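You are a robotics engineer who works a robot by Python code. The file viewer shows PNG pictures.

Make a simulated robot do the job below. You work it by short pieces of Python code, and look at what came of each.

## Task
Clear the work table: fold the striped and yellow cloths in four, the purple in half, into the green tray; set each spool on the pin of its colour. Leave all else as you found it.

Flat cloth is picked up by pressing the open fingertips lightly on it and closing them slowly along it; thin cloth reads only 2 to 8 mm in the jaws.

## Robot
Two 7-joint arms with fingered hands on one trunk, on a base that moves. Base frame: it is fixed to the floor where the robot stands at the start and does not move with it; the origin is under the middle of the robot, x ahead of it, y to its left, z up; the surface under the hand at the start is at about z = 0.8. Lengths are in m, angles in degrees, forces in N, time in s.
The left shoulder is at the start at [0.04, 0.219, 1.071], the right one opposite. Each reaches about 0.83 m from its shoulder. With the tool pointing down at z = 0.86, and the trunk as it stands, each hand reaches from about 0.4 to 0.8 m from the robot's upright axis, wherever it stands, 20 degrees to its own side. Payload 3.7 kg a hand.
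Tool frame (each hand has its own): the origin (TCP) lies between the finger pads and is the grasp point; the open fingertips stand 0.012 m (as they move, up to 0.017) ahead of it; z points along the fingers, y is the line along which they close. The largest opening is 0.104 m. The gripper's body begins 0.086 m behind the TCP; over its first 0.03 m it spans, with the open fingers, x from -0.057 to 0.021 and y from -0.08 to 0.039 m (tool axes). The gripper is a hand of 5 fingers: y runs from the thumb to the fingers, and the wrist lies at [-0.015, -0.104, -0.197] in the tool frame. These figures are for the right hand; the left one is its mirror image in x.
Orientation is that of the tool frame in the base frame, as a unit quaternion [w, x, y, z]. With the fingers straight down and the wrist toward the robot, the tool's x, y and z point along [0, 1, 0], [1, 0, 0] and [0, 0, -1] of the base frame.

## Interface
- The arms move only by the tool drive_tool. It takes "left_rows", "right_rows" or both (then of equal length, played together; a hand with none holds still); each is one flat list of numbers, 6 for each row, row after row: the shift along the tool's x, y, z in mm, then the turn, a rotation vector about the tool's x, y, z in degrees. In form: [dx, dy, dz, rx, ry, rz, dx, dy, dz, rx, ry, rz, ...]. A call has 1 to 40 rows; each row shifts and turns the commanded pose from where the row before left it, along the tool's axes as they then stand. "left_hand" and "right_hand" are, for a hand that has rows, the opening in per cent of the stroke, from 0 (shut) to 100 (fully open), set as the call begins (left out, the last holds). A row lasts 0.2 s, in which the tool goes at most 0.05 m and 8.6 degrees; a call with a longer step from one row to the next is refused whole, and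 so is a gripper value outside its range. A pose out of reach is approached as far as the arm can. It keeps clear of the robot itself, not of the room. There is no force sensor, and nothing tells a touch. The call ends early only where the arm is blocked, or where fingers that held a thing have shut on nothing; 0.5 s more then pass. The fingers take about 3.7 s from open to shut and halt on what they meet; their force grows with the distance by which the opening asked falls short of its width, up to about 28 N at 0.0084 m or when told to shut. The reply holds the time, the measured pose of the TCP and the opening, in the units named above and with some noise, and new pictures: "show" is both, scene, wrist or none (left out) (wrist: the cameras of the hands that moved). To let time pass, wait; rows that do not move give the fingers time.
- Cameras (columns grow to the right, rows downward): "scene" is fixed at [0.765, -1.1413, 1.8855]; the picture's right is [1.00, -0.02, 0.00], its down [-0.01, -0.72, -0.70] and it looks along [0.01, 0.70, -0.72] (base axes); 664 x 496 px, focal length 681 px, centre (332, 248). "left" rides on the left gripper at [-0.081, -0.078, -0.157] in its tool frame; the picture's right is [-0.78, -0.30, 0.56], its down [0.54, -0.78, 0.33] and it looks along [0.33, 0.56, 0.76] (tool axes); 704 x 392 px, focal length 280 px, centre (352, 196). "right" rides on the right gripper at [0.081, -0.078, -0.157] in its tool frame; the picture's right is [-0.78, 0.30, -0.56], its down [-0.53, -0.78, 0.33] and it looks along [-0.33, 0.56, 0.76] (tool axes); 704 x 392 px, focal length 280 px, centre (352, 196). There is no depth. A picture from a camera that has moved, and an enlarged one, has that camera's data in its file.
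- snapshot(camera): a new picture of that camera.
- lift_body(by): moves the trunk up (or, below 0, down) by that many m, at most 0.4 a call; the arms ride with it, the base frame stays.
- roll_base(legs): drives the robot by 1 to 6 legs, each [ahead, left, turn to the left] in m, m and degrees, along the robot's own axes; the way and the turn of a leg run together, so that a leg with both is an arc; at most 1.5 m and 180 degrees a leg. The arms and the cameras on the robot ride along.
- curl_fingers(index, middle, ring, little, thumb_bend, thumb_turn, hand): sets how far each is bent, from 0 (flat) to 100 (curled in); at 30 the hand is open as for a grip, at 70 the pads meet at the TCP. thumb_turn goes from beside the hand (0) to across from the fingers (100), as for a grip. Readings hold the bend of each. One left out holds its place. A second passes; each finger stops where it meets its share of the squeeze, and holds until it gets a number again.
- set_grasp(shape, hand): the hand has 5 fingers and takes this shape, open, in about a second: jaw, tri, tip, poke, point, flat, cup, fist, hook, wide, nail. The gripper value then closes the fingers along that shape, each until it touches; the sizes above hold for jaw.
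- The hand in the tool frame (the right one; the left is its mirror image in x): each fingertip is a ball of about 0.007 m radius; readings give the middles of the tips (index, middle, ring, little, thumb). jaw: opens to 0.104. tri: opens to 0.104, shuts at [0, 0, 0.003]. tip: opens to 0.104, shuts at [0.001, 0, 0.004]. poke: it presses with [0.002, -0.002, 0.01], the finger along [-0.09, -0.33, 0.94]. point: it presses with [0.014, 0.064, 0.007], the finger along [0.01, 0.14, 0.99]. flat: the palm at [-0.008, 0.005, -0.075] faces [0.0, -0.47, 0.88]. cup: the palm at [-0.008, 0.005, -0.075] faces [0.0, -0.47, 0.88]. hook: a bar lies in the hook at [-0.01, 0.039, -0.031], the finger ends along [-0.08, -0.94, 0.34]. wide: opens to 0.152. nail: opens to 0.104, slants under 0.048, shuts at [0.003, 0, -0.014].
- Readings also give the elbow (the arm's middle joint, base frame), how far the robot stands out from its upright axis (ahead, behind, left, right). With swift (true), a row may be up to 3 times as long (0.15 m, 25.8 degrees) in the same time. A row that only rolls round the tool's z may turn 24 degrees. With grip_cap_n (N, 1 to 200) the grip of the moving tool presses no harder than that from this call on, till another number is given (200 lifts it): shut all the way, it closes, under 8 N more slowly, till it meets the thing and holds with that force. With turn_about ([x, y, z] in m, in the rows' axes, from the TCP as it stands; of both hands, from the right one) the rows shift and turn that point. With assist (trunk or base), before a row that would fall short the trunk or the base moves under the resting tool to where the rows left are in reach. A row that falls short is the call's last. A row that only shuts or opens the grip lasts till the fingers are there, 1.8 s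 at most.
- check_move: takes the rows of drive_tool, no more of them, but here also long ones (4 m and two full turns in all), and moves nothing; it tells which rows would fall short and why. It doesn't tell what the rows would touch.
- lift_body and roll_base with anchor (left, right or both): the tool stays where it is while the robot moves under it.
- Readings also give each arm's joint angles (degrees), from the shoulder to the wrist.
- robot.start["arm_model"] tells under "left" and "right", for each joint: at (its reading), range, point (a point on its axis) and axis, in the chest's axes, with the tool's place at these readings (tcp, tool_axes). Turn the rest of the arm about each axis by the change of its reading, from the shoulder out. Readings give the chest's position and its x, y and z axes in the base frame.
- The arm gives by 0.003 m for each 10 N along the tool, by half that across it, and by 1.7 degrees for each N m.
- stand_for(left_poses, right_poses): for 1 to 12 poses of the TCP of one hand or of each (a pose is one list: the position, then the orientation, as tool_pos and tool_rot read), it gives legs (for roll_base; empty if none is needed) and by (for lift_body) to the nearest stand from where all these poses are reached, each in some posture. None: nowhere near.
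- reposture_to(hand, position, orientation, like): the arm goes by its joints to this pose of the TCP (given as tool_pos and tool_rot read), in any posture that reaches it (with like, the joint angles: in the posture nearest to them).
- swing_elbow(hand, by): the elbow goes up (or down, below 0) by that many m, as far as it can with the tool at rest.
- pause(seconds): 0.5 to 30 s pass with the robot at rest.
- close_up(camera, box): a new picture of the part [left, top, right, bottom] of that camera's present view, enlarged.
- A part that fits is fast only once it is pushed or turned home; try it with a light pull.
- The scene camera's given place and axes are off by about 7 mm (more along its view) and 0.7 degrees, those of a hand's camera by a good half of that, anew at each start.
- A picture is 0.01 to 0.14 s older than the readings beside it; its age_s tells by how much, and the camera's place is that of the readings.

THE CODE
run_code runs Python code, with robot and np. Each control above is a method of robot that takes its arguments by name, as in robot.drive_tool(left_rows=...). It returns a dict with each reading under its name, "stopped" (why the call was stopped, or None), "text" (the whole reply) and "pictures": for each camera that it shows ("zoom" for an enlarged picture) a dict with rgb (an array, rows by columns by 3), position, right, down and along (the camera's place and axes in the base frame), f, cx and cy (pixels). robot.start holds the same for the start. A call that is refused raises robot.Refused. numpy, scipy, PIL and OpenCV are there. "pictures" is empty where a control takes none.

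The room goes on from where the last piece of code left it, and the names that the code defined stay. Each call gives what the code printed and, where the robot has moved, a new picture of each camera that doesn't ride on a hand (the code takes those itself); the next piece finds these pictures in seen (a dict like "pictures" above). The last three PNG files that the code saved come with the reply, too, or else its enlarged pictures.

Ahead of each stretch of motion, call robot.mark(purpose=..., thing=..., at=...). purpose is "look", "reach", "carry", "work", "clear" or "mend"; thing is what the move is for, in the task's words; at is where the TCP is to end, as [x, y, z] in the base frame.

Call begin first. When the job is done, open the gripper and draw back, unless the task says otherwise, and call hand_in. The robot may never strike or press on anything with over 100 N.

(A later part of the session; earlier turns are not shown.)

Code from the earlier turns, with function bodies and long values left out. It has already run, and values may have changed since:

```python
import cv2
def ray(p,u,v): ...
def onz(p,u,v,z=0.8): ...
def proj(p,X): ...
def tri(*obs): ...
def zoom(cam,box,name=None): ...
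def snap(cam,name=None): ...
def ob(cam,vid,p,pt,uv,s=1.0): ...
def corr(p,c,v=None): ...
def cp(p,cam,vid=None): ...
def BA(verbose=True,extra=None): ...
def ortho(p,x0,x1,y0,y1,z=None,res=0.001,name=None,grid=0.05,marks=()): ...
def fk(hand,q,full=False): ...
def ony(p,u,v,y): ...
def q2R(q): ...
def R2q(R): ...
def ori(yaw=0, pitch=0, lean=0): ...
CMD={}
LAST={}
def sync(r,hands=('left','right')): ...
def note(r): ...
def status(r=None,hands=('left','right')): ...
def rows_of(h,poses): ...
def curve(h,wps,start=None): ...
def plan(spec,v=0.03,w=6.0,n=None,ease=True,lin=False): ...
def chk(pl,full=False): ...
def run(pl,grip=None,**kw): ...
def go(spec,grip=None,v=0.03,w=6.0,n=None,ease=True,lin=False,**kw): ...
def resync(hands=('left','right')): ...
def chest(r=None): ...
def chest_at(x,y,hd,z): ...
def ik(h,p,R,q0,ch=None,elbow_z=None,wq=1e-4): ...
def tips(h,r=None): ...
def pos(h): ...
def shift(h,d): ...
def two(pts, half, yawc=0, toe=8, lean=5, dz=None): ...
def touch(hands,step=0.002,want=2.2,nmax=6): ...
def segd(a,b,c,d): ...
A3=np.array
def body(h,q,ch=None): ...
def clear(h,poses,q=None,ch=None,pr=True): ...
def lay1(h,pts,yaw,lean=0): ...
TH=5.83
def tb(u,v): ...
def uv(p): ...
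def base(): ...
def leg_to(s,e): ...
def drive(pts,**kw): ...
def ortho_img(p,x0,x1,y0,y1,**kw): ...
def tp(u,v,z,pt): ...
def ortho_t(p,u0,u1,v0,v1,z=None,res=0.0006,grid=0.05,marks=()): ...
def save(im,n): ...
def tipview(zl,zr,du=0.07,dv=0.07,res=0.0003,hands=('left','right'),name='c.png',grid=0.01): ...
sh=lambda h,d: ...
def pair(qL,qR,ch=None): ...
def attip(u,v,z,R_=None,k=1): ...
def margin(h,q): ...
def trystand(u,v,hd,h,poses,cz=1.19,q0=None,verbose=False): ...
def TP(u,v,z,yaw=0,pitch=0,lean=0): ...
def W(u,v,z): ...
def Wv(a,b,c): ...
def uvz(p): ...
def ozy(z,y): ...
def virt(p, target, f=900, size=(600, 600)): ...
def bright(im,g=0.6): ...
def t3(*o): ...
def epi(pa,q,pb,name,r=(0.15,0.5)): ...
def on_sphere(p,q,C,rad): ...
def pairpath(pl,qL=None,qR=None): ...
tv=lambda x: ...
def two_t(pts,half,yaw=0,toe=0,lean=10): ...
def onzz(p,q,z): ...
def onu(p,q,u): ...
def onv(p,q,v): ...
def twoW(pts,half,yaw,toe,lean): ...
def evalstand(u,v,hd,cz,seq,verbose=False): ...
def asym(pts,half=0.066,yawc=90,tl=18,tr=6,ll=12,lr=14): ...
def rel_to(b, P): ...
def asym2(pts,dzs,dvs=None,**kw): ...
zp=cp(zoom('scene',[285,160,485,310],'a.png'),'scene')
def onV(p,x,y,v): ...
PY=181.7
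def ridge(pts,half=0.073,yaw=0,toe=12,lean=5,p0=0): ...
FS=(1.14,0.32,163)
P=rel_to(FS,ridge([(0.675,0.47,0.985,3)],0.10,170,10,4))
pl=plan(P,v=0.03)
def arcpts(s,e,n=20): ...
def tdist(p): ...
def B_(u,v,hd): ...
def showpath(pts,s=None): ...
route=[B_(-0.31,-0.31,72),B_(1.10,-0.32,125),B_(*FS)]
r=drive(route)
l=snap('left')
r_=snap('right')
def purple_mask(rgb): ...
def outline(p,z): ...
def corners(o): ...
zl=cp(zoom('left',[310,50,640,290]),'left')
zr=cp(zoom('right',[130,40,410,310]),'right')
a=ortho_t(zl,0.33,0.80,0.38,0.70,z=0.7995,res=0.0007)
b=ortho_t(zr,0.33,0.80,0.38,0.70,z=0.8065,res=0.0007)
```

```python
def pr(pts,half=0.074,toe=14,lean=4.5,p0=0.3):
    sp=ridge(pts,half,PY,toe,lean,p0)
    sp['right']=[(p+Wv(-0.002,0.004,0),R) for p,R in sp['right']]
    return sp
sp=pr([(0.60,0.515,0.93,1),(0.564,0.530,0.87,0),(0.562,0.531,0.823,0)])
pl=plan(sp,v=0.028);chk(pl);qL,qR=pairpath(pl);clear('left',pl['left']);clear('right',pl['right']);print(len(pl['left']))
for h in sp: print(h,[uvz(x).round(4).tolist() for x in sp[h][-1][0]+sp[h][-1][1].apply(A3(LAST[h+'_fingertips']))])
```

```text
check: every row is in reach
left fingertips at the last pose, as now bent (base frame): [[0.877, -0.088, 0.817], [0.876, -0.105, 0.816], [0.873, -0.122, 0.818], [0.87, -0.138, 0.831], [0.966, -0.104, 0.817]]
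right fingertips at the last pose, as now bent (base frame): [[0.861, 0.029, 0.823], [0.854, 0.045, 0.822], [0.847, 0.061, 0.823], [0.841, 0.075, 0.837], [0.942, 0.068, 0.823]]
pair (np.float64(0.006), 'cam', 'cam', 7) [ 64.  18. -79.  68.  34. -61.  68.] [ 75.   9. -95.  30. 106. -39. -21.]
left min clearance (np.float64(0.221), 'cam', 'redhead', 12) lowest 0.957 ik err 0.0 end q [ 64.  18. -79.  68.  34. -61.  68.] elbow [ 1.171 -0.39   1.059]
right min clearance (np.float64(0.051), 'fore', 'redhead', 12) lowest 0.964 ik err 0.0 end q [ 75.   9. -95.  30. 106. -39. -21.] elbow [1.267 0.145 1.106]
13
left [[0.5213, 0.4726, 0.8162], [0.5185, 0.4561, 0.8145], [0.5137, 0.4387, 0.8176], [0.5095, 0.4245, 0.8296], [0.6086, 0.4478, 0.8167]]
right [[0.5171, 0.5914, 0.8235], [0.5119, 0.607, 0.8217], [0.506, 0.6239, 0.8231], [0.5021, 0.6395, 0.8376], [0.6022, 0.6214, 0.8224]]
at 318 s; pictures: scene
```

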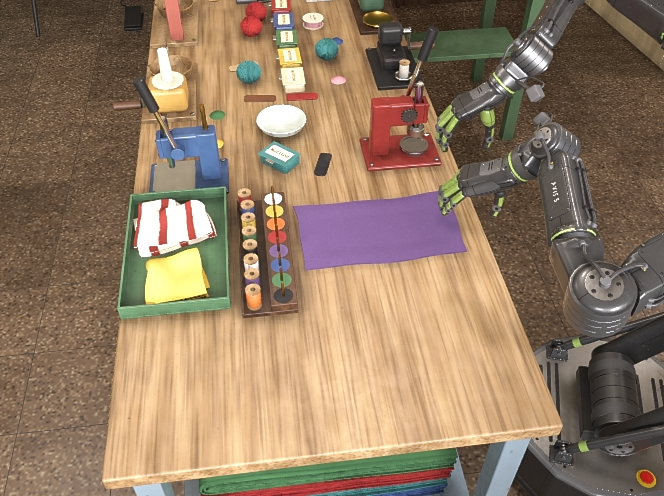

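```python
sp=pr([(0.60,0.512,0.93,1),(0.564,0.527,0.87,0),(0.562,0.528,0.823,0)],half=0.0735)
pl=plan(sp,v=0.028);pairpath(pl)
r=run(pl);status()
def edges(hands=('left','right'),zs={'left':0.7995,'right':0.8065},name='o.png',u0=0.33,u1=0.80):
    ims=[]
    for h in hands:
        p=cp(snap(h),h);t=tips(h);print(h,[uvz(x).round(4).tolist() for x in t[[0,1,2,4]]])
        ims.append(ortho_t(p,u0,u1,0.38,0.70,z=zs[h],res=0.0007,marks=[t[0],t[1],t[2],t[4]]))
    save(np.hstack(ims),name)
edges();l=snap('left');r_=snap('right');save(np.hstack([l['rgb'],r_['rgb']]),'lr.png')
```

```text
pair (np.float64(0.005), 'cam', 'cam', 7) [ 64.  18. -79.  69.  34. -61.  68.] [ 75.   9. -96.  31. 106. -38. -20.]
t 321.3 stopped None base [1.5463, -0.1761, 167.1] chest z 1.1904
  left [ 0.9216 -0.101   0.82  ] err mm [-0.1  0.3  0.5] deg [-0.   0.2 -0.3] w 0.0731 bend [41.0, 41.0, 41.0, 42.0, 43.0, 99.0] 
     q [64.0, 18.0, -79.4, 69.5, 33.2, -61.5, 68.6] elbow [1.173, -0.396, 1.059]
  right [0.8995 0.0476 0.8269] err mm [-0.5 -0.6  0.4] deg [-0.1 -0.   0. ] w 0.0766 bend [41.0, 41.0, 41.0, 41.0, 40.0, 99.0] 
     q [75.1, 9.2, -95.0, 31.8, 105.0, -38.4, -19.4] elbow [1.2699, 0.1459, 1.1082]
left [[0.5213, 0.4706, 0.8169], [0.5184, 0.4541, 0.8152], [0.5136, 0.4368, 0.8183], [0.6085, 0.4454, 0.817]]
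right [[0.5165, 0.5874, 0.8239], [0.5113, 0.603, 0.8221], [0.5054, 0.6199, 0.8234], [0.6016, 0.6174, 0.8228]]
at 321 s; pictures: scene, o.png, lr.png
```

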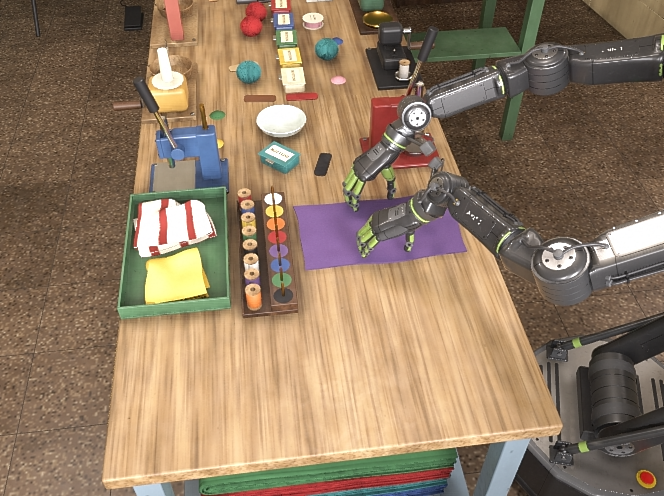

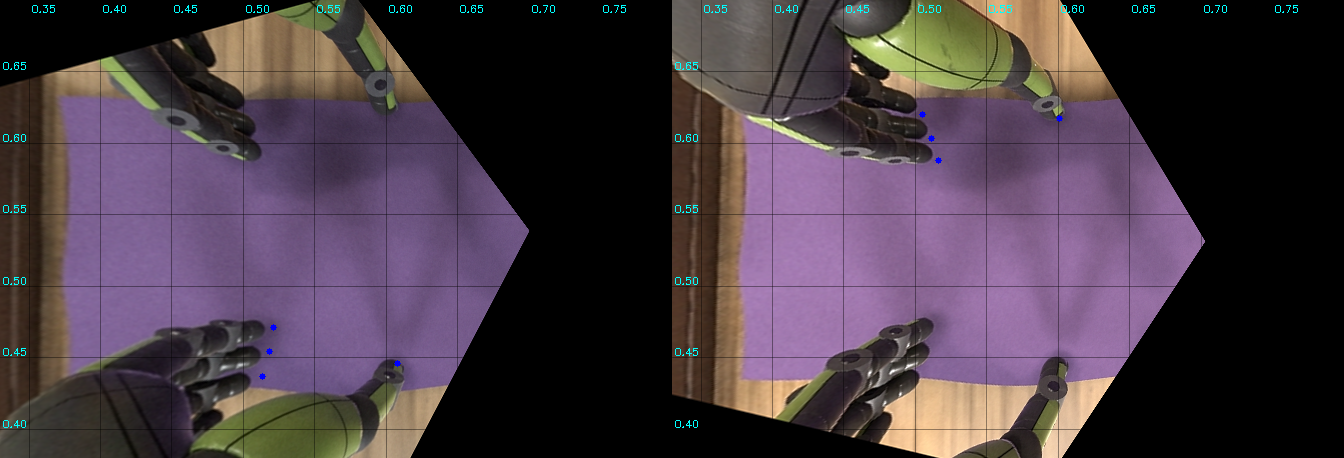

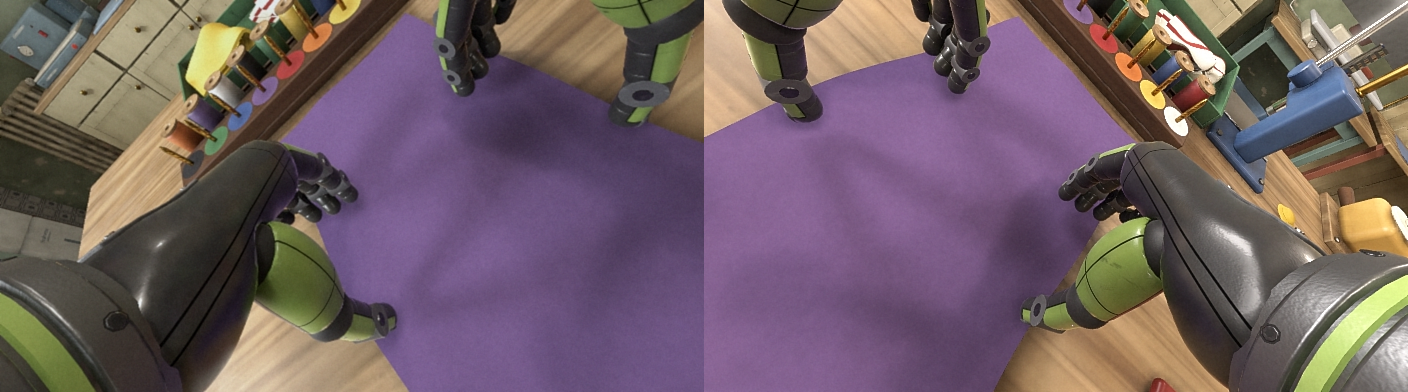

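```python
r=go({'left':[shift('left',[0,0,-0.008])],'right':[shift('right',[0,0,-0.008])]},n=2)
print({h:(CMD[h][0][2].round(4),((pos(h)-CMD[h][0])*1000).round(1)) for h in CMD})
touch(['left','right'],step=0.0025,want=2.3,nmax=5);status()
l=snap('left');r_=snap('right');save(np.hstack([l['rgb'],r_['rgb']]),'lr.png')
for h in CMD: print(h,[uvz(x).round(4).tolist() for x in tips(h)])
```

```text
{'left': (np.float64(0.8115), array([-1. ,  0. ,  1.1])), 'right': (np.float64(0.8185), array([-1. , -0.5,  0.5]))}
{'left': (np.float64(0.809), array([-0.7, -0.1,  2.4])), 'right': (np.float64(0.816), array([-0.7, -0.9,  2.1]))}
{'right': (np.float64(0.8135), array([-1.2, -1.2,  4.1]))}
t 324.4 stopped None base [1.5463, -0.1761, 167.1] chest z 1.1904
  left [ 0.9213 -0.1013  0.8115] err mm [-0.4  0.   2.5] deg [ 0.   0.3 -0.3] w 0.0683 bend [46.0, 43.0, 45.0, 45.0, 43.0, 99.0] 
     q [63.2, 17.4, -79.5, 67.8, 32.7, -60.1, 68.3] elbow [1.175, -0.3931, 1.0549]
  right [0.8988 0.047  0.8176] err mm [-1.2 -1.2  4.1] deg [-0.   0.3  0. ] w 0.0623 bend [47.0, 45.0, 50.0, 51.0, 46.0, 99.0] 
     q [73.5, 7.5, -93.2, 27.9, 105.8, -38.1, -22.9] elbow [1.269, 0.1361, 1.1]
left [[0.5271, 0.4685, 0.8081], [0.5206, 0.4534, 0.8079], [0.5192, 0.4354, 0.8101], [0.5147, 0.4204, 0.8204], [0.601, 0.4458, 0.8069]]
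right [[0.5226, 0.5879, 0.8149], [0.5161, 0.6048, 0.8142], [0.5173, 0.6224, 0.8148], [0.5108, 0.6375, 0.8256], [0.5932, 0.6142, 0.8146]]
at 325 s; pictures: scene, lr.png
```

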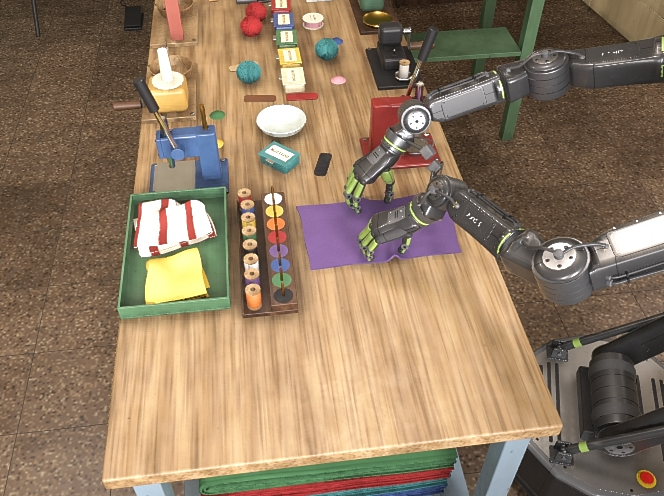

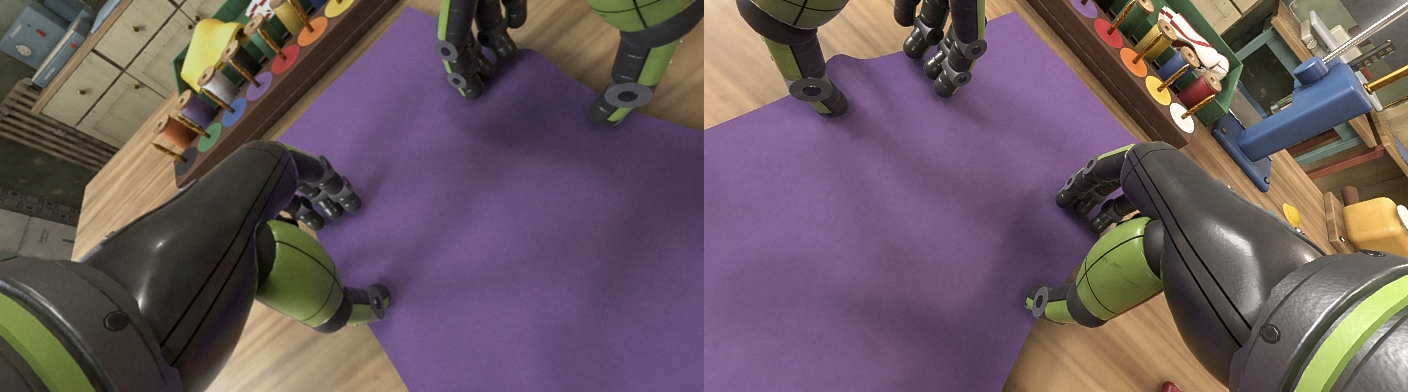

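```python
robot.mark(purpose='work',thing='purple cloth',at=[float(x) for x in W(0.562,0.528,0.815)])
r=go({'left':[shift('left',[0,0,-0.0008])],'right':[shift('right',[0,0,0.0006])]},n=7,grip={'left':30,'right':30});status()
l=snap('left');r_=snap('right');save(np.hstack([l['rgb'],r_['rgb']]),'lr.png')
for h in CMD: print(h,[uvz(x).round(4).tolist() for x in tips(h)])
z2=cp(zoom('scene',[285,160,485,310],'a.png'),'scene');save(ortho_t(z2,0.33,0.80,0.38,0.70,z=0.803,res=0.0005),'o.png')
```

```text
t 327.2 stopped None base [1.5463, -0.1761, 167.1] chest z 1.1904
  left [ 0.9208 -0.1012  0.8117] err mm [-0.9  0.1  3.5] deg [ 0.1  0.4 -0.3] w 0.0136 bend [66.0, 66.0, 70.0, 69.0, 65.0, 100.0] 
     q [63.2, 17.4, -79.4, 67.8, 32.6, -60.1, 68.5] elbow [1.175, -0.3921, 1.0551]
  right [0.8984 0.047  0.817 ] err mm [-1.6 -1.2  2.9] deg [-0.1  0.4  0. ] w 0.0196 bend [65.0, 64.0, 66.0, 67.0, 63.0, 100.0] 
     q [73.5, 7.5, -93.3, 28.0, 105.8, -38.1, -22.9] elbow [1.269, 0.1361, 1.1]
left [[0.552, 0.4635, 0.8085], [0.5492, 0.4469, 0.8074], [0.5496, 0.4302, 0.8103], [0.5437, 0.4142, 0.8206], [0.5736, 0.4545, 0.8111]]
right [[0.5434, 0.5945, 0.8148], [0.5374, 0.6089, 0.8144], [0.5368, 0.6281, 0.8135], [0.5319, 0.6433, 0.8264], [0.5706, 0.6067, 0.8147]]
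at 327 s; pictures: scene, lr.png, a.png, o.png
```

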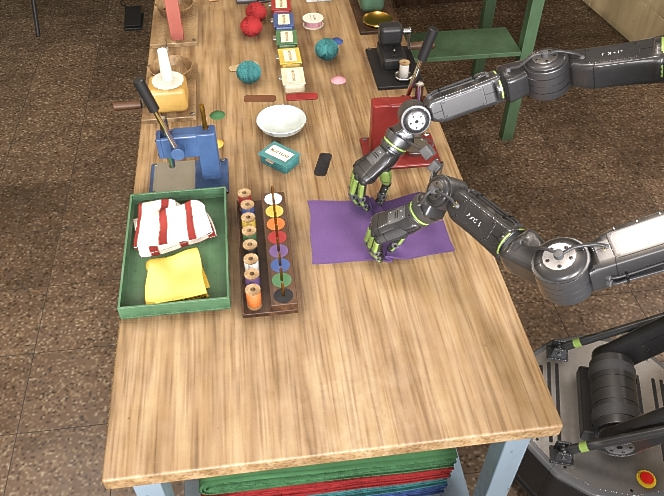

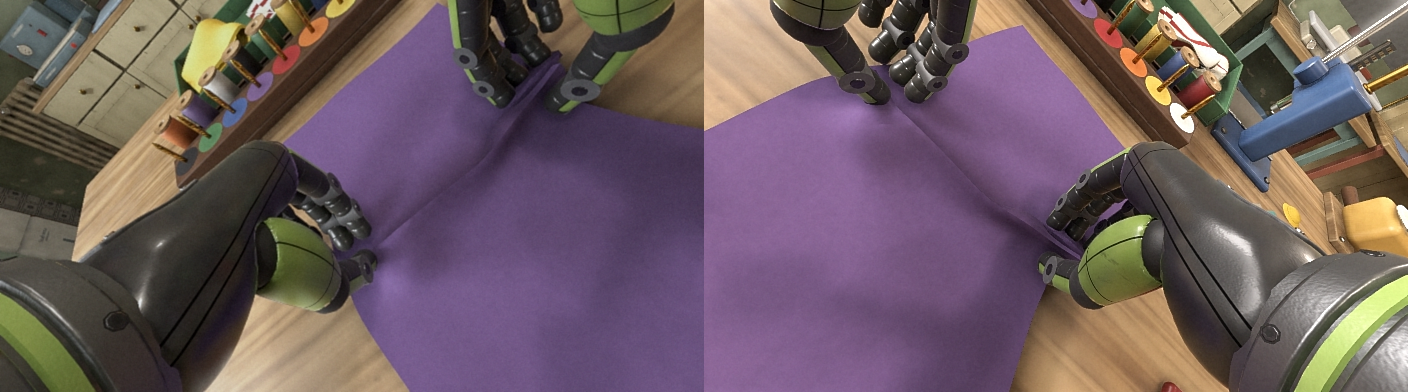

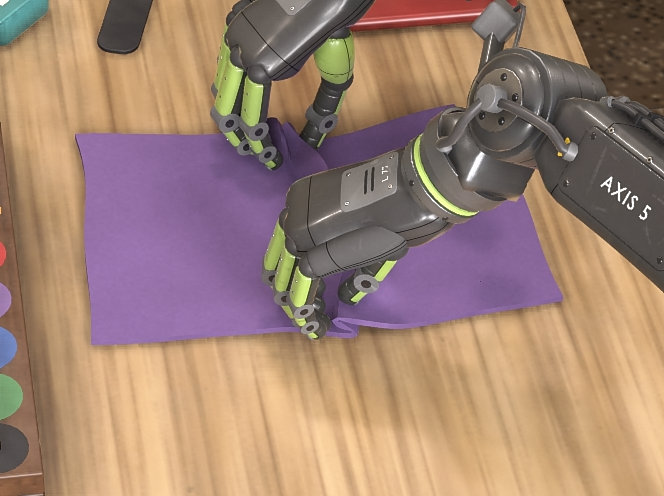

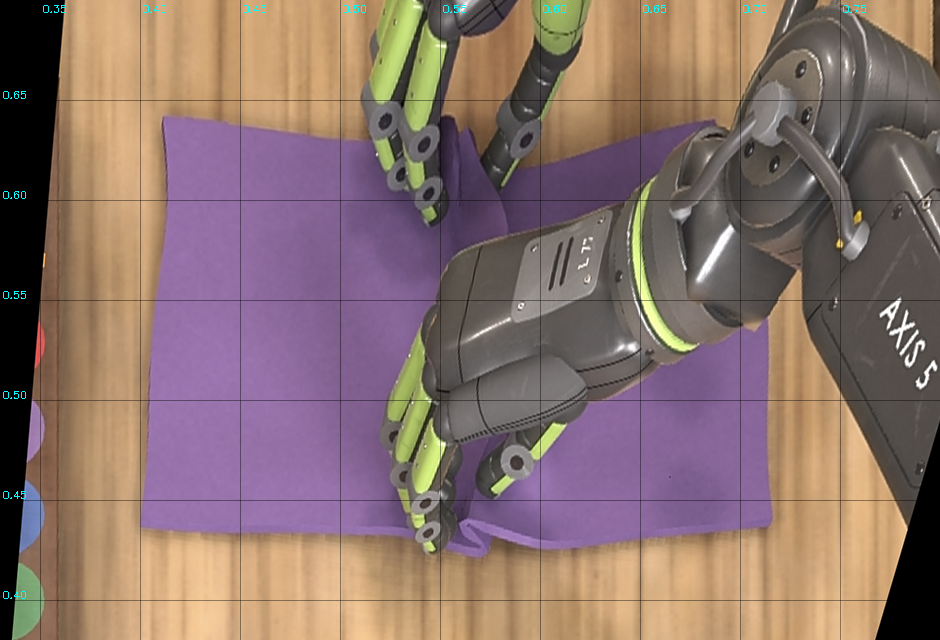

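```python
a=zoom('scene',[360,240,410,278]);b=zoom('right',[130,40,260,130]);c_=zoom('left',[460,30,620,140]);d=zoom('left',[310,190,430,300])
save(np.vstack([np.hstack([b['rgb'],c_['rgb']])]),'b.png');save(a['rgb'],'a.png');save(d['rgb'],'c.png');print(b['rgb'].shape,c_['rgb'].shape)
```

```text
(392, 704, 3) (392, 704, 3)
at 327 s; pictures: b.png, a.png, c.png
```

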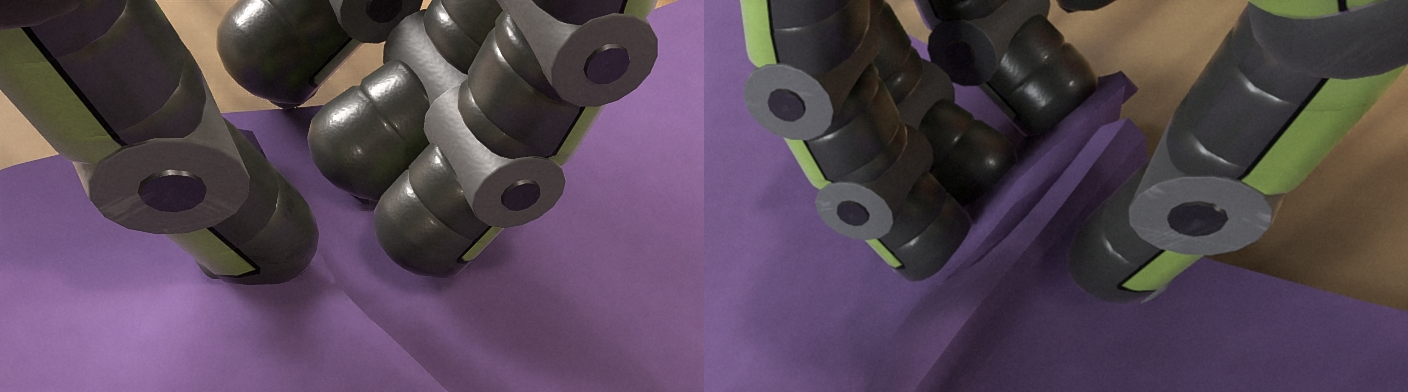

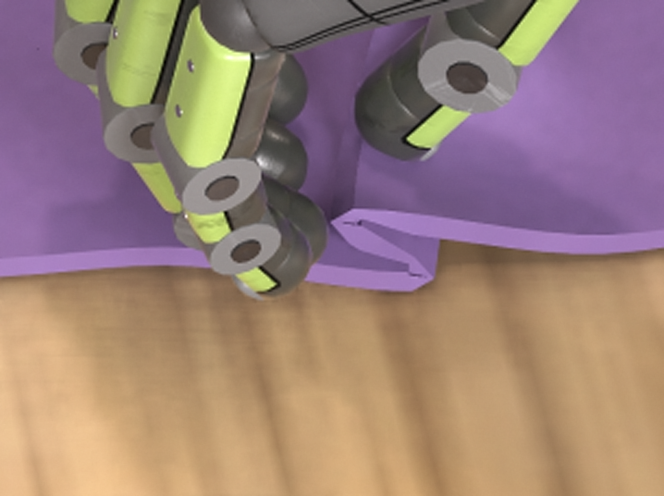

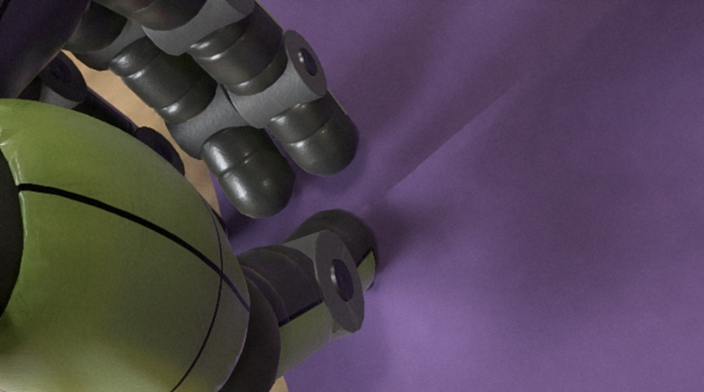

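```python
robot.mark(purpose='mend',thing='purple cloth',at=[float(x) for x in W(0.562,0.528,0.815)])
r=go({'left':[shift('left',[0,0,0.0012])],'right':[shift('right',[0,0,0.0012])]},n=9,grip={'left':78,'right':78});status()
for h in CMD: print(h,[uvz(x).round(4).tolist() for x in tips(h)])
l=snap('left');r_=snap('right');save(np.hstack([l['rgb'],r_['rgb']]),'lr.png')
z2=cp(zoom('scene',[285,160,485,310],'a.png'),'scene');save(ortho_t(z2,0.33,0.80,0.38,0.70,z=0.803,res=0.0005),'o.png')
```

```text
t 329.8 stopped None base [1.5463, -0.1761, 167.1] chest z 1.1904
  left [ 0.9214 -0.1014  0.8111] err mm [-0.3 -0.1  1.7] deg [ 0.1  0.  -0.3] w 0.0661 bend [46.0, 43.0, 49.0, 49.0, 45.0, 99.0] 
     q [63.2, 17.5, -79.4, 67.9, 32.8, -60.3, 68.4] elbow [1.1749, -0.3932, 1.0549]
  right [0.898  0.0473 0.818 ] err mm [-2.  -0.9  2.7] deg [-0.1  0.4  0. ] w 0.0619 bend [47.0, 46.0, 51.0, 51.0, 46.0, 100.0] 
     q [73.6, 7.6, -93.3, 28.2, 105.7, -38.1, -22.7] elbow [1.2689, 0.1371, 1.0999]
left [[0.5282, 0.4691, 0.8081], [0.5206, 0.4534, 0.807], [0.5248, 0.4353, 0.809], [0.5195, 0.4205, 0.8202], [0.6033, 0.446, 0.8084]]
right [[0.522, 0.5896, 0.8149], [0.5148, 0.6056, 0.8131], [0.5171, 0.6221, 0.8164], [0.5101, 0.6366, 0.8282], [0.5915, 0.6143, 0.8153]]
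at 330 s; pictures: scene, lr.png, a.png, o.png
```

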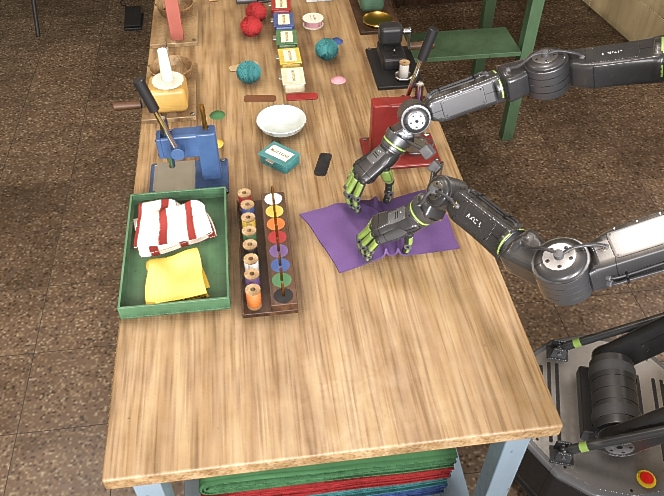

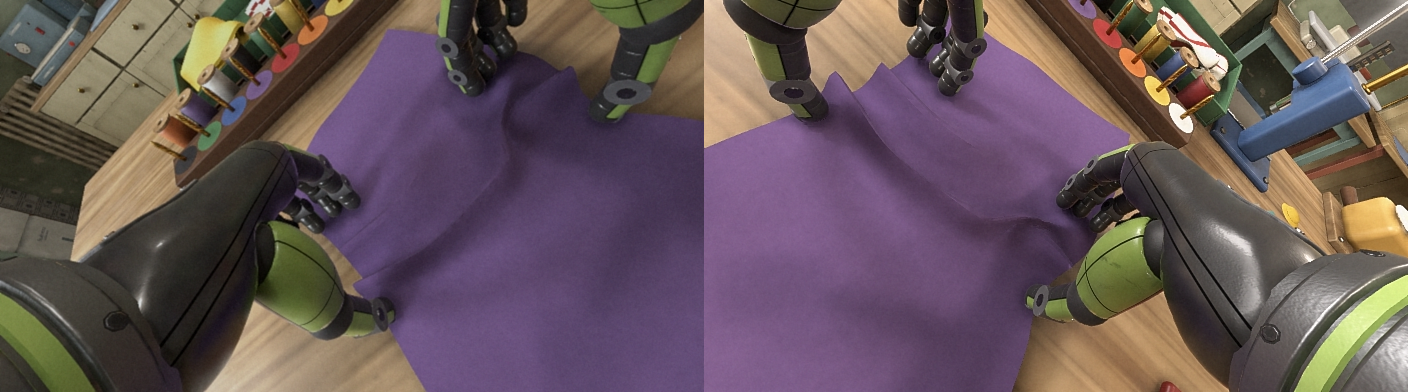

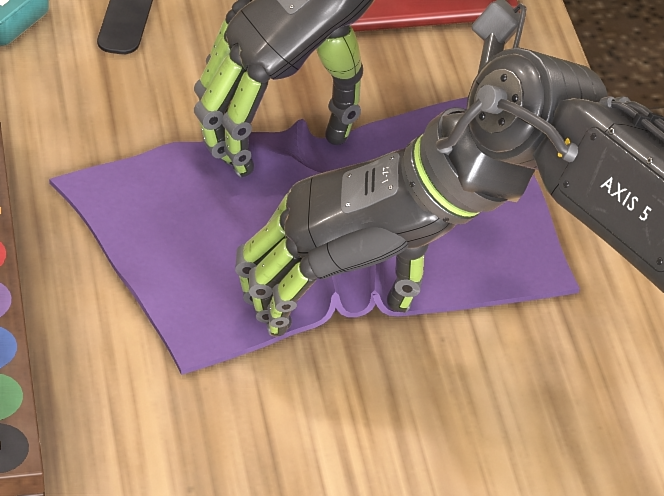

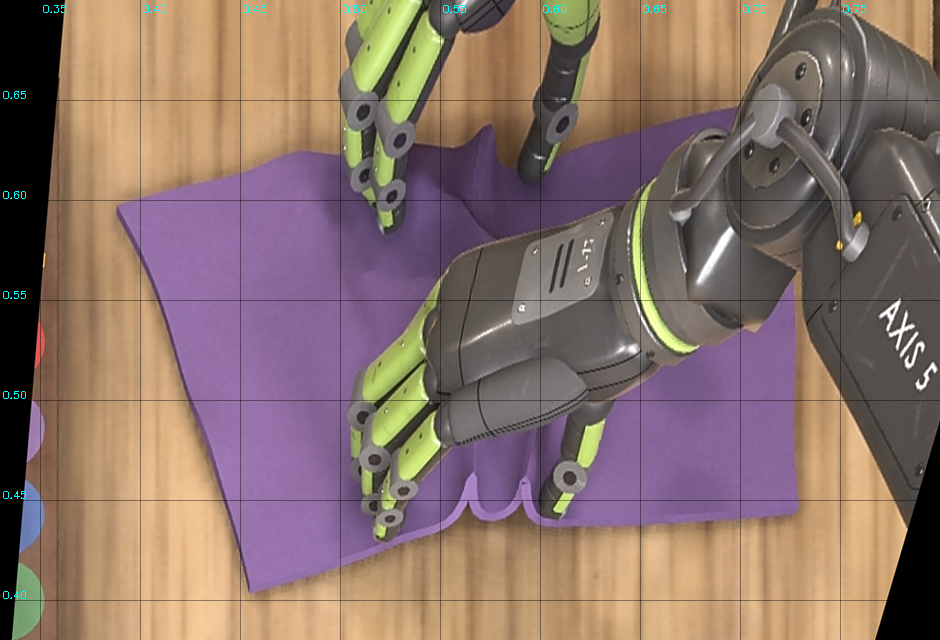

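```python
r=go({'left':[shift('left',[0,0,0.04])],'right':[shift('right',[0,0,0.04])]},n=4);status()
l=snap('left');r_=snap('right');save(np.hstack([l['rgb'],r_['rgb']]),'lr.png')
z2=cp(zoom('scene',[285,160,485,310],'a.png'),'scene');save(ortho_t(z2,0.33,0.80,0.38,0.70,z=0.803,res=0.0005),'o.png')
```

```text
t 331.7 stopped None base [1.5463, -0.1761, 167.1] chest z 1.1901
  left [ 0.9209 -0.1015  0.8501] err mm [-0.8 -0.2  0.7] deg [ 0.1  0.  -0.1] w 0.0815 bend [39.0, 39.0, 39.0, 39.0, 39.0, 98.0] 
     q [65.9, 19.1, -77.4, 72.6, 35.1, -65.3, 67.4] elbow [1.1689, -0.4008, 1.0701]
  right [0.8998 0.0473 0.8554] err mm [-0.2 -0.9  0.1] deg [-0.1 -0.   0. ] w 0.084 bend [39.0, 39.0, 39.0, 40.0, 37.0, 99.0] 
     q [79.6, 11.9, -99.9, 38.0, 106.7, -38.5, -14.4] elbow [1.2699, 0.161, 1.13]
at 332 s; pictures: scene, lr.png, a.png, o.png
```

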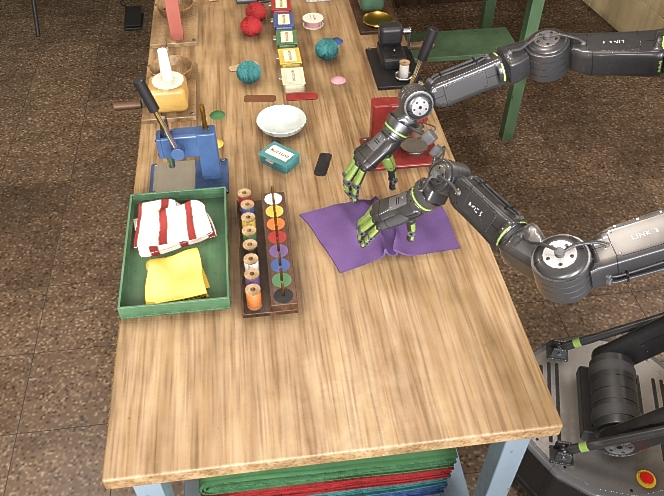

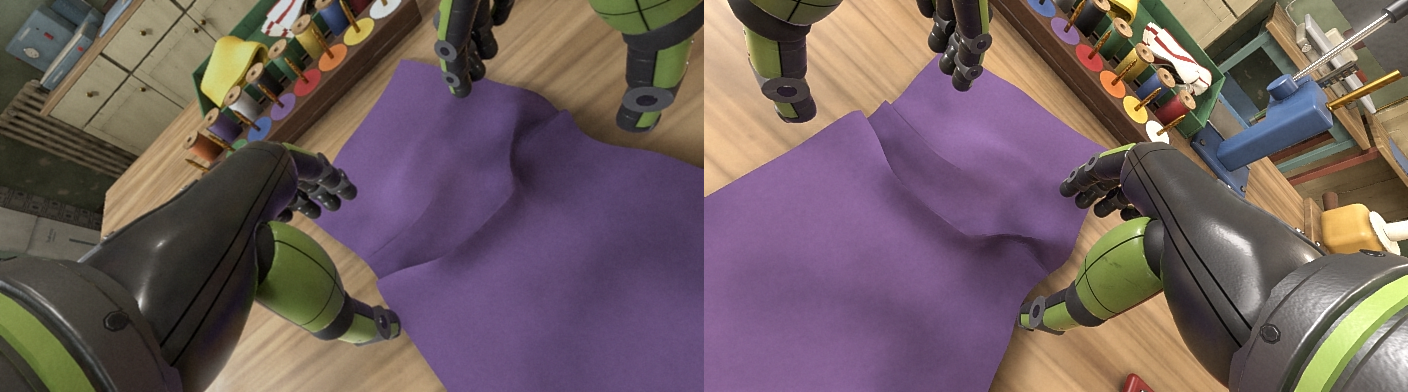

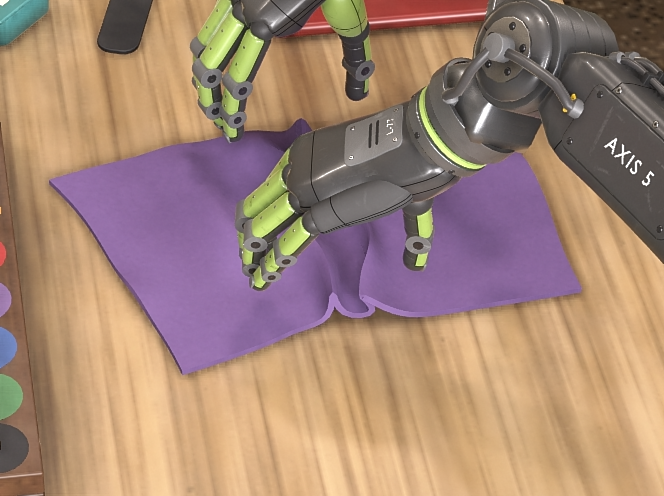

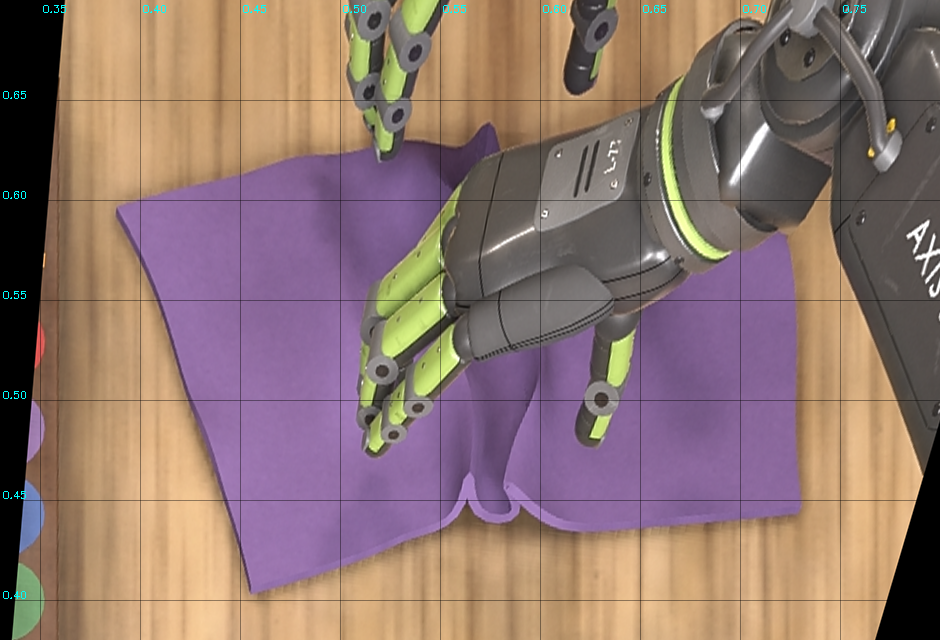

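```python
sp=pr([(0.60,0.535,0.858,-1),(0.685,0.544,0.85,-4),(0.697,0.545,0.825,-4)],half=0.0735)
sp2=pr([(0.75,0.545,0.814,-4),(0.797,0.545,0.814,-4)],half=0.0735)
full={h:sp[h]+sp2[h] for h in sp}
pl=plan(full,v=0.03);chk(pl);pairpath(pl);clear('left',pl['left']);clear('right',pl['right'])
pl=plan(sp,v=0.022);print(len(pl['left']))
```

```text
check: every row is in reach
left fingertips at the last pose, as now bent (base frame): [[1.108, -0.049, 0.805], [1.106, -0.066, 0.803], [1.103, -0.082, 0.806], [1.099, -0.099, 0.819], [1.202, -0.066, 0.811]]
right fingertips at the last pose, as now bent (base frame): [[1.09, 0.065, 0.811], [1.083, 0.081, 0.81], [1.077, 0.096, 0.812], [1.071, 0.111, 0.826], [1.177, 0.106, 0.818]]
pair (np.float64(0.007), 'cam', 'cam', 0) [ 53.  17. -86. 107.  20. -91.  95.] [  84.   50. -116.  104.   61.  -30.   38.]
left min clearance (np.float64(0.219), 'cam', 'redhead', 5) lowest 0.945 ik err 0.0 end q [ 53.  17. -86. 107.  20. -91.  95.] elbow [ 1.201 -0.395  1.005]
right min clearance (np.float64(0.053), 'palm', 'redhead', 5) lowest 0.961 ik err 0.0 end q [  84.   50. -116.  104.   61.  -30.   38.] elbow [1.401 0.321 1.16 ]
9
at 332 s; pictures: scene
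```

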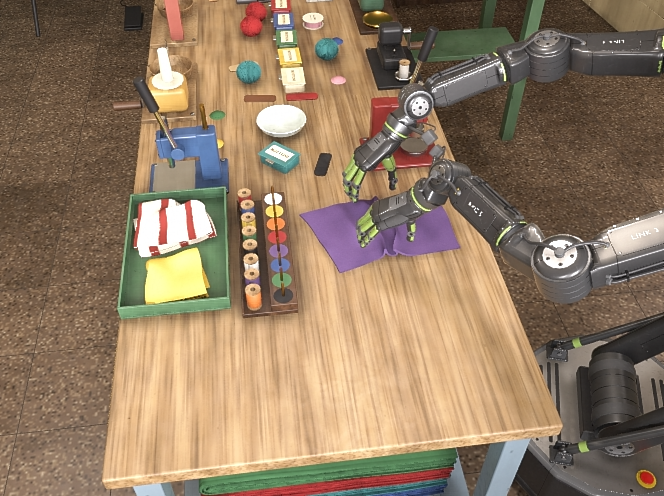

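```python
robot.mark(purpose='mend',thing='purple cloth',at=[float(x) for x in W(0.697,0.545,0.814)])
r=run(pl,grip={'left':30,'right':30});status()
edges(u0=0.45,u1=0.88);l=snap('left');r_=snap('right');save(np.hstack([l['rgb'],r_['rgb']]),'lr.png')
```

```text
t 334.5 stopped None base [1.5463, -0.1761, 167.1] chest z 1.189
  left [ 1.0538 -0.0703  0.8228] err mm [-0.5  0.4  1.3] deg [ 0.2  0.1 -0. ] w 0.0318 bend [58.0, 58.0, 58.0, 58.0, 58.0, 100.0] 
     q [59.9, 19.7, -82.1, 94.4, 28.9, -79.0, 84.9] elbow [1.1829, -0.4072, 1.039]
  right [1.0324 0.0785 0.8288] err mm [-0.2 -0.3  0.3] deg [-0.2 -0.  -0.1] w 0.0311 bend [58.0, 58.0, 58.0, 58.0, 58.0, 100.0] 
     q [87.5, 35.0, -116.5, 81.9, 86.4, -28.2, 18.5] elbow [1.3349, 0.2699, 1.1689]
left [[0.6787, 0.4828, 0.8186], [0.6742, 0.4658, 0.8154], [0.6701, 0.4511, 0.8176], [0.7224, 0.4673, 0.8215]]
right [[0.6735, 0.61, 0.8242], [0.669, 0.6271, 0.8227], [0.664, 0.6413, 0.8248], [0.7141, 0.6284, 0.8274]]
at 335 s; pictures: scene, o.png, lr.png
```

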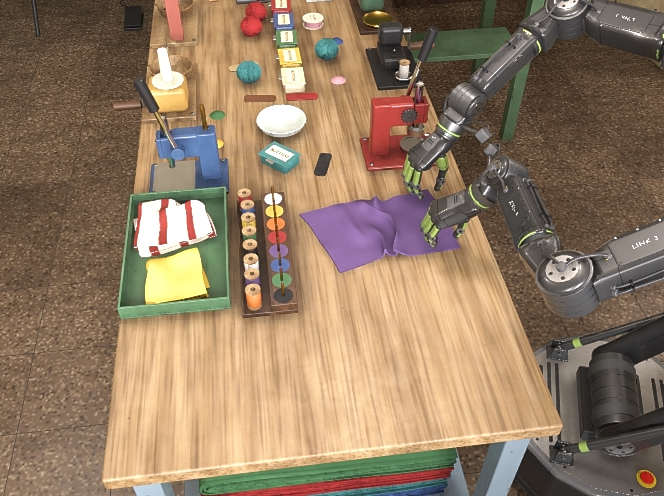

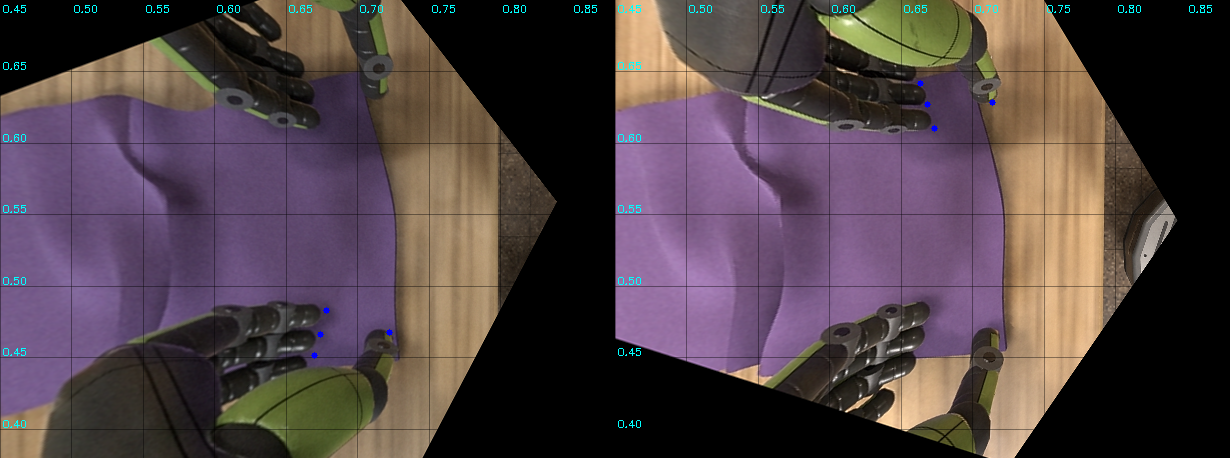

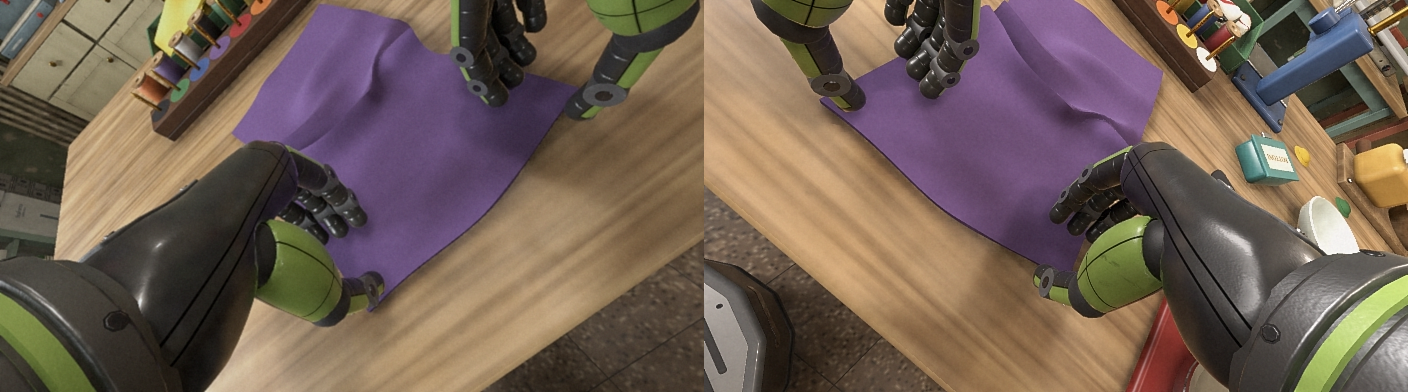

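```python
r=go({'left':[shift('left',Wv(-0.002,0.002,-0.0095))],'right':[shift('right',Wv(-0.016,0,-0.003)),shift('right',Wv(-0.02,0,-0.0095))]} if False else
     {'left':[shift('left',Wv(-0.001,0.001,-0.004)),shift('left',Wv(-0.002,0.002,-0.0098))],'right':[shift('right',Wv(-0.016,0,-0.003)),shift('right',Wv(-0.02,0,-0.0098))]},n=4)
print({h:(CMD[h][0][2].round(4),((pos(h)-CMD[h][0])*1000).round(1)) for h in CMD})
touch(['left','right'],step=0.0015,want=1.7,nmax=3)
robot.mark(purpose='work',thing='purple cloth',at=[float(x) for x in W(0.80,0.545,0.814)])
r=go({'left':[shift('left',Wv(0.055,0,0))],'right':[shift('right',Wv(0.07,0,0))]},v=0.012);status()
edges(u0=0.40,u1=0.88);l=snap('left');r_=snap('right');save(np.hstack([l['rgb'],r_['rgb']]),'lr.png')
```

```text
{'left': (np.float64(0.8117), array([ 0.1, -0.1,  1.2])), 'right': (np.float64(0.8187), array([-0.8, -0.6,  1.2]))}
{'left': (np.float64(0.8102), array([-0.3,  0.3,  2.2])), 'right': (np.float64(0.8172), array([-1.3, -0.1,  2.1]))}
t 338.7 stopped None base [1.5464, -0.1761, 167.1] chest z 1.19
  left [ 1.1063 -0.0634  0.8123] err mm [-0.5 -0.1  2.1] deg [ 0.1  0.3 -0. ] w 0.0318 bend [58.0, 58.0, 58.0, 58.0, 58.0, 100.0] 
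     q [55.9, 18.4, -83.9, 101.2, 23.7, -84.9, 90.5] elbow [1.195, -0.402, 1.02]
  right [1.0811 0.0831 0.8199] err mm [-1.2 -0.8  2.7] deg [-0.2  0.5 -0.2] w 0.0318 bend [58.0, 58.0, 58.0, 58.0, 57.0, 100.0] 
     q [87.4, 41.9, -118.6, 93.5, 71.3, -26.8, 31.8] elbow [1.3641, 0.296, 1.1702]
left [[0.7316, 0.4843, 0.8081], [0.7276, 0.4679, 0.8064], [0.723, 0.4527, 0.8073], [0.7753, 0.4688, 0.8109]]
right [[0.7214, 0.6099, 0.8159], [0.718, 0.6272, 0.8135], [0.7129, 0.6409, 0.8162], [0.765, 0.6275, 0.8186]]
at 339 s; pictures: scene, o.png, lr.png
```

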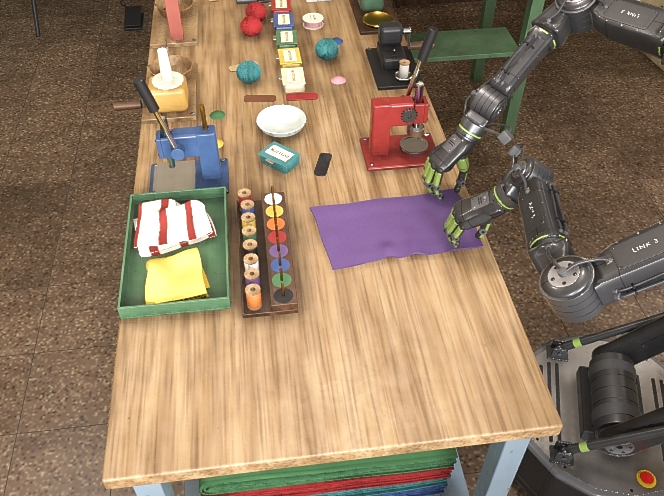

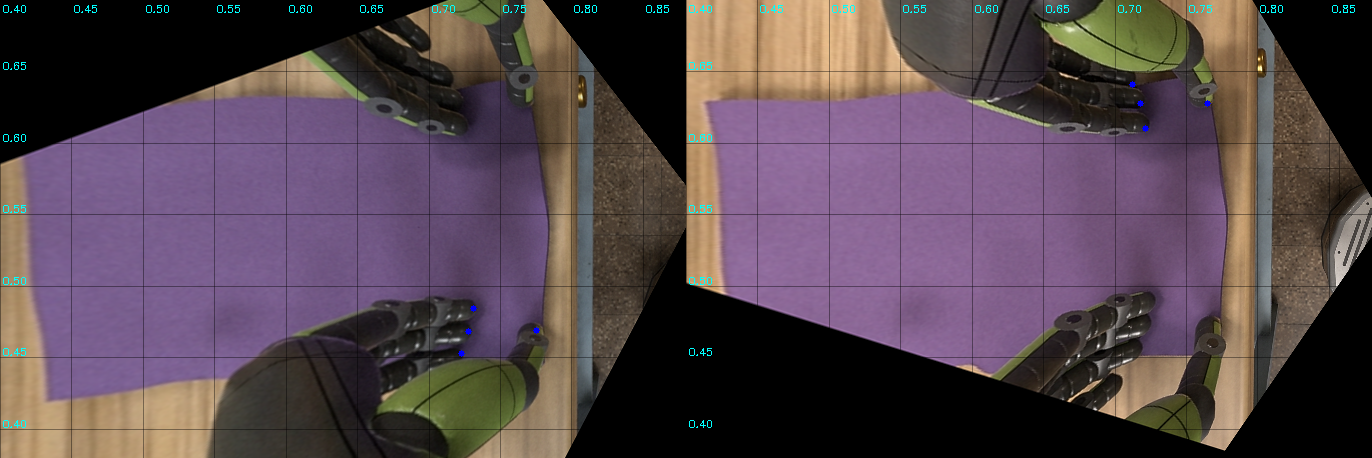

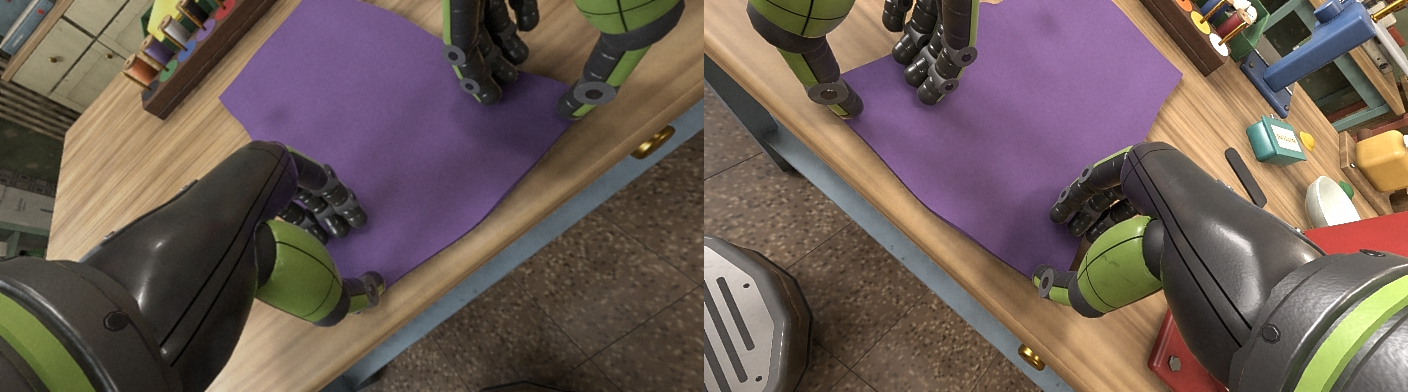

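```python
K=t3((cp(l,'left'),655,143),(cp(r_,'right'),326,357))
r=go({'left':[shift('left',Wv(0.049,-0.008,0))],'right':[shift('right',Wv(0.058,-0.008,0))]},v=0.012);status()
edges(u0=0.44,u1=0.90);l=snap('left');r_=snap('right');save(np.hstack([l['rgb'],r_['rgb']]),'lr.png')
```

```text
[0.7909 0.701  0.6968] [0.0033, 0.0033]
t 340.5 stopped None base [1.5463, -0.1761, 167.1] chest z 1.1894
  left [ 1.1569 -0.0653  0.8129] err mm [0.6 1.  2.7] deg [ 0.2  0.2 -0. ] w 0.0311 bend [58.0, 58.0, 58.0, 58.0, 58.0, 100.0] 
     q [53.8, 17.9, -86.7, 109.1, 20.7, -91.3, 96.2] elbow [1.2011, -0.4009, 1.009]
  right [1.1391 0.0814 0.8194] err mm [-1.8 -0.4  2.2] deg [-0.   0.6 -0.3] w 0.0318 bend [58.0, 58.0, 58.0, 58.0, 57.0, 100.0] 
     q [85.9, 50.1, -117.9, 107.1, 55.5, -30.3, 44.3] elbow [1.4018, 0.321, 1.165]
left [[0.7818, 0.4773, 0.8087], [0.7786, 0.4611, 0.8063], [0.7732, 0.4456, 0.8078], [0.8255, 0.4618, 0.8115]]
right [[0.7789, 0.6024, 0.8153], [0.775, 0.618, 0.8128], [0.7704, 0.6334, 0.8158], [0.8226, 0.6198, 0.8182]]
at 341 s; pictures: scene, o.png, lr.png
```

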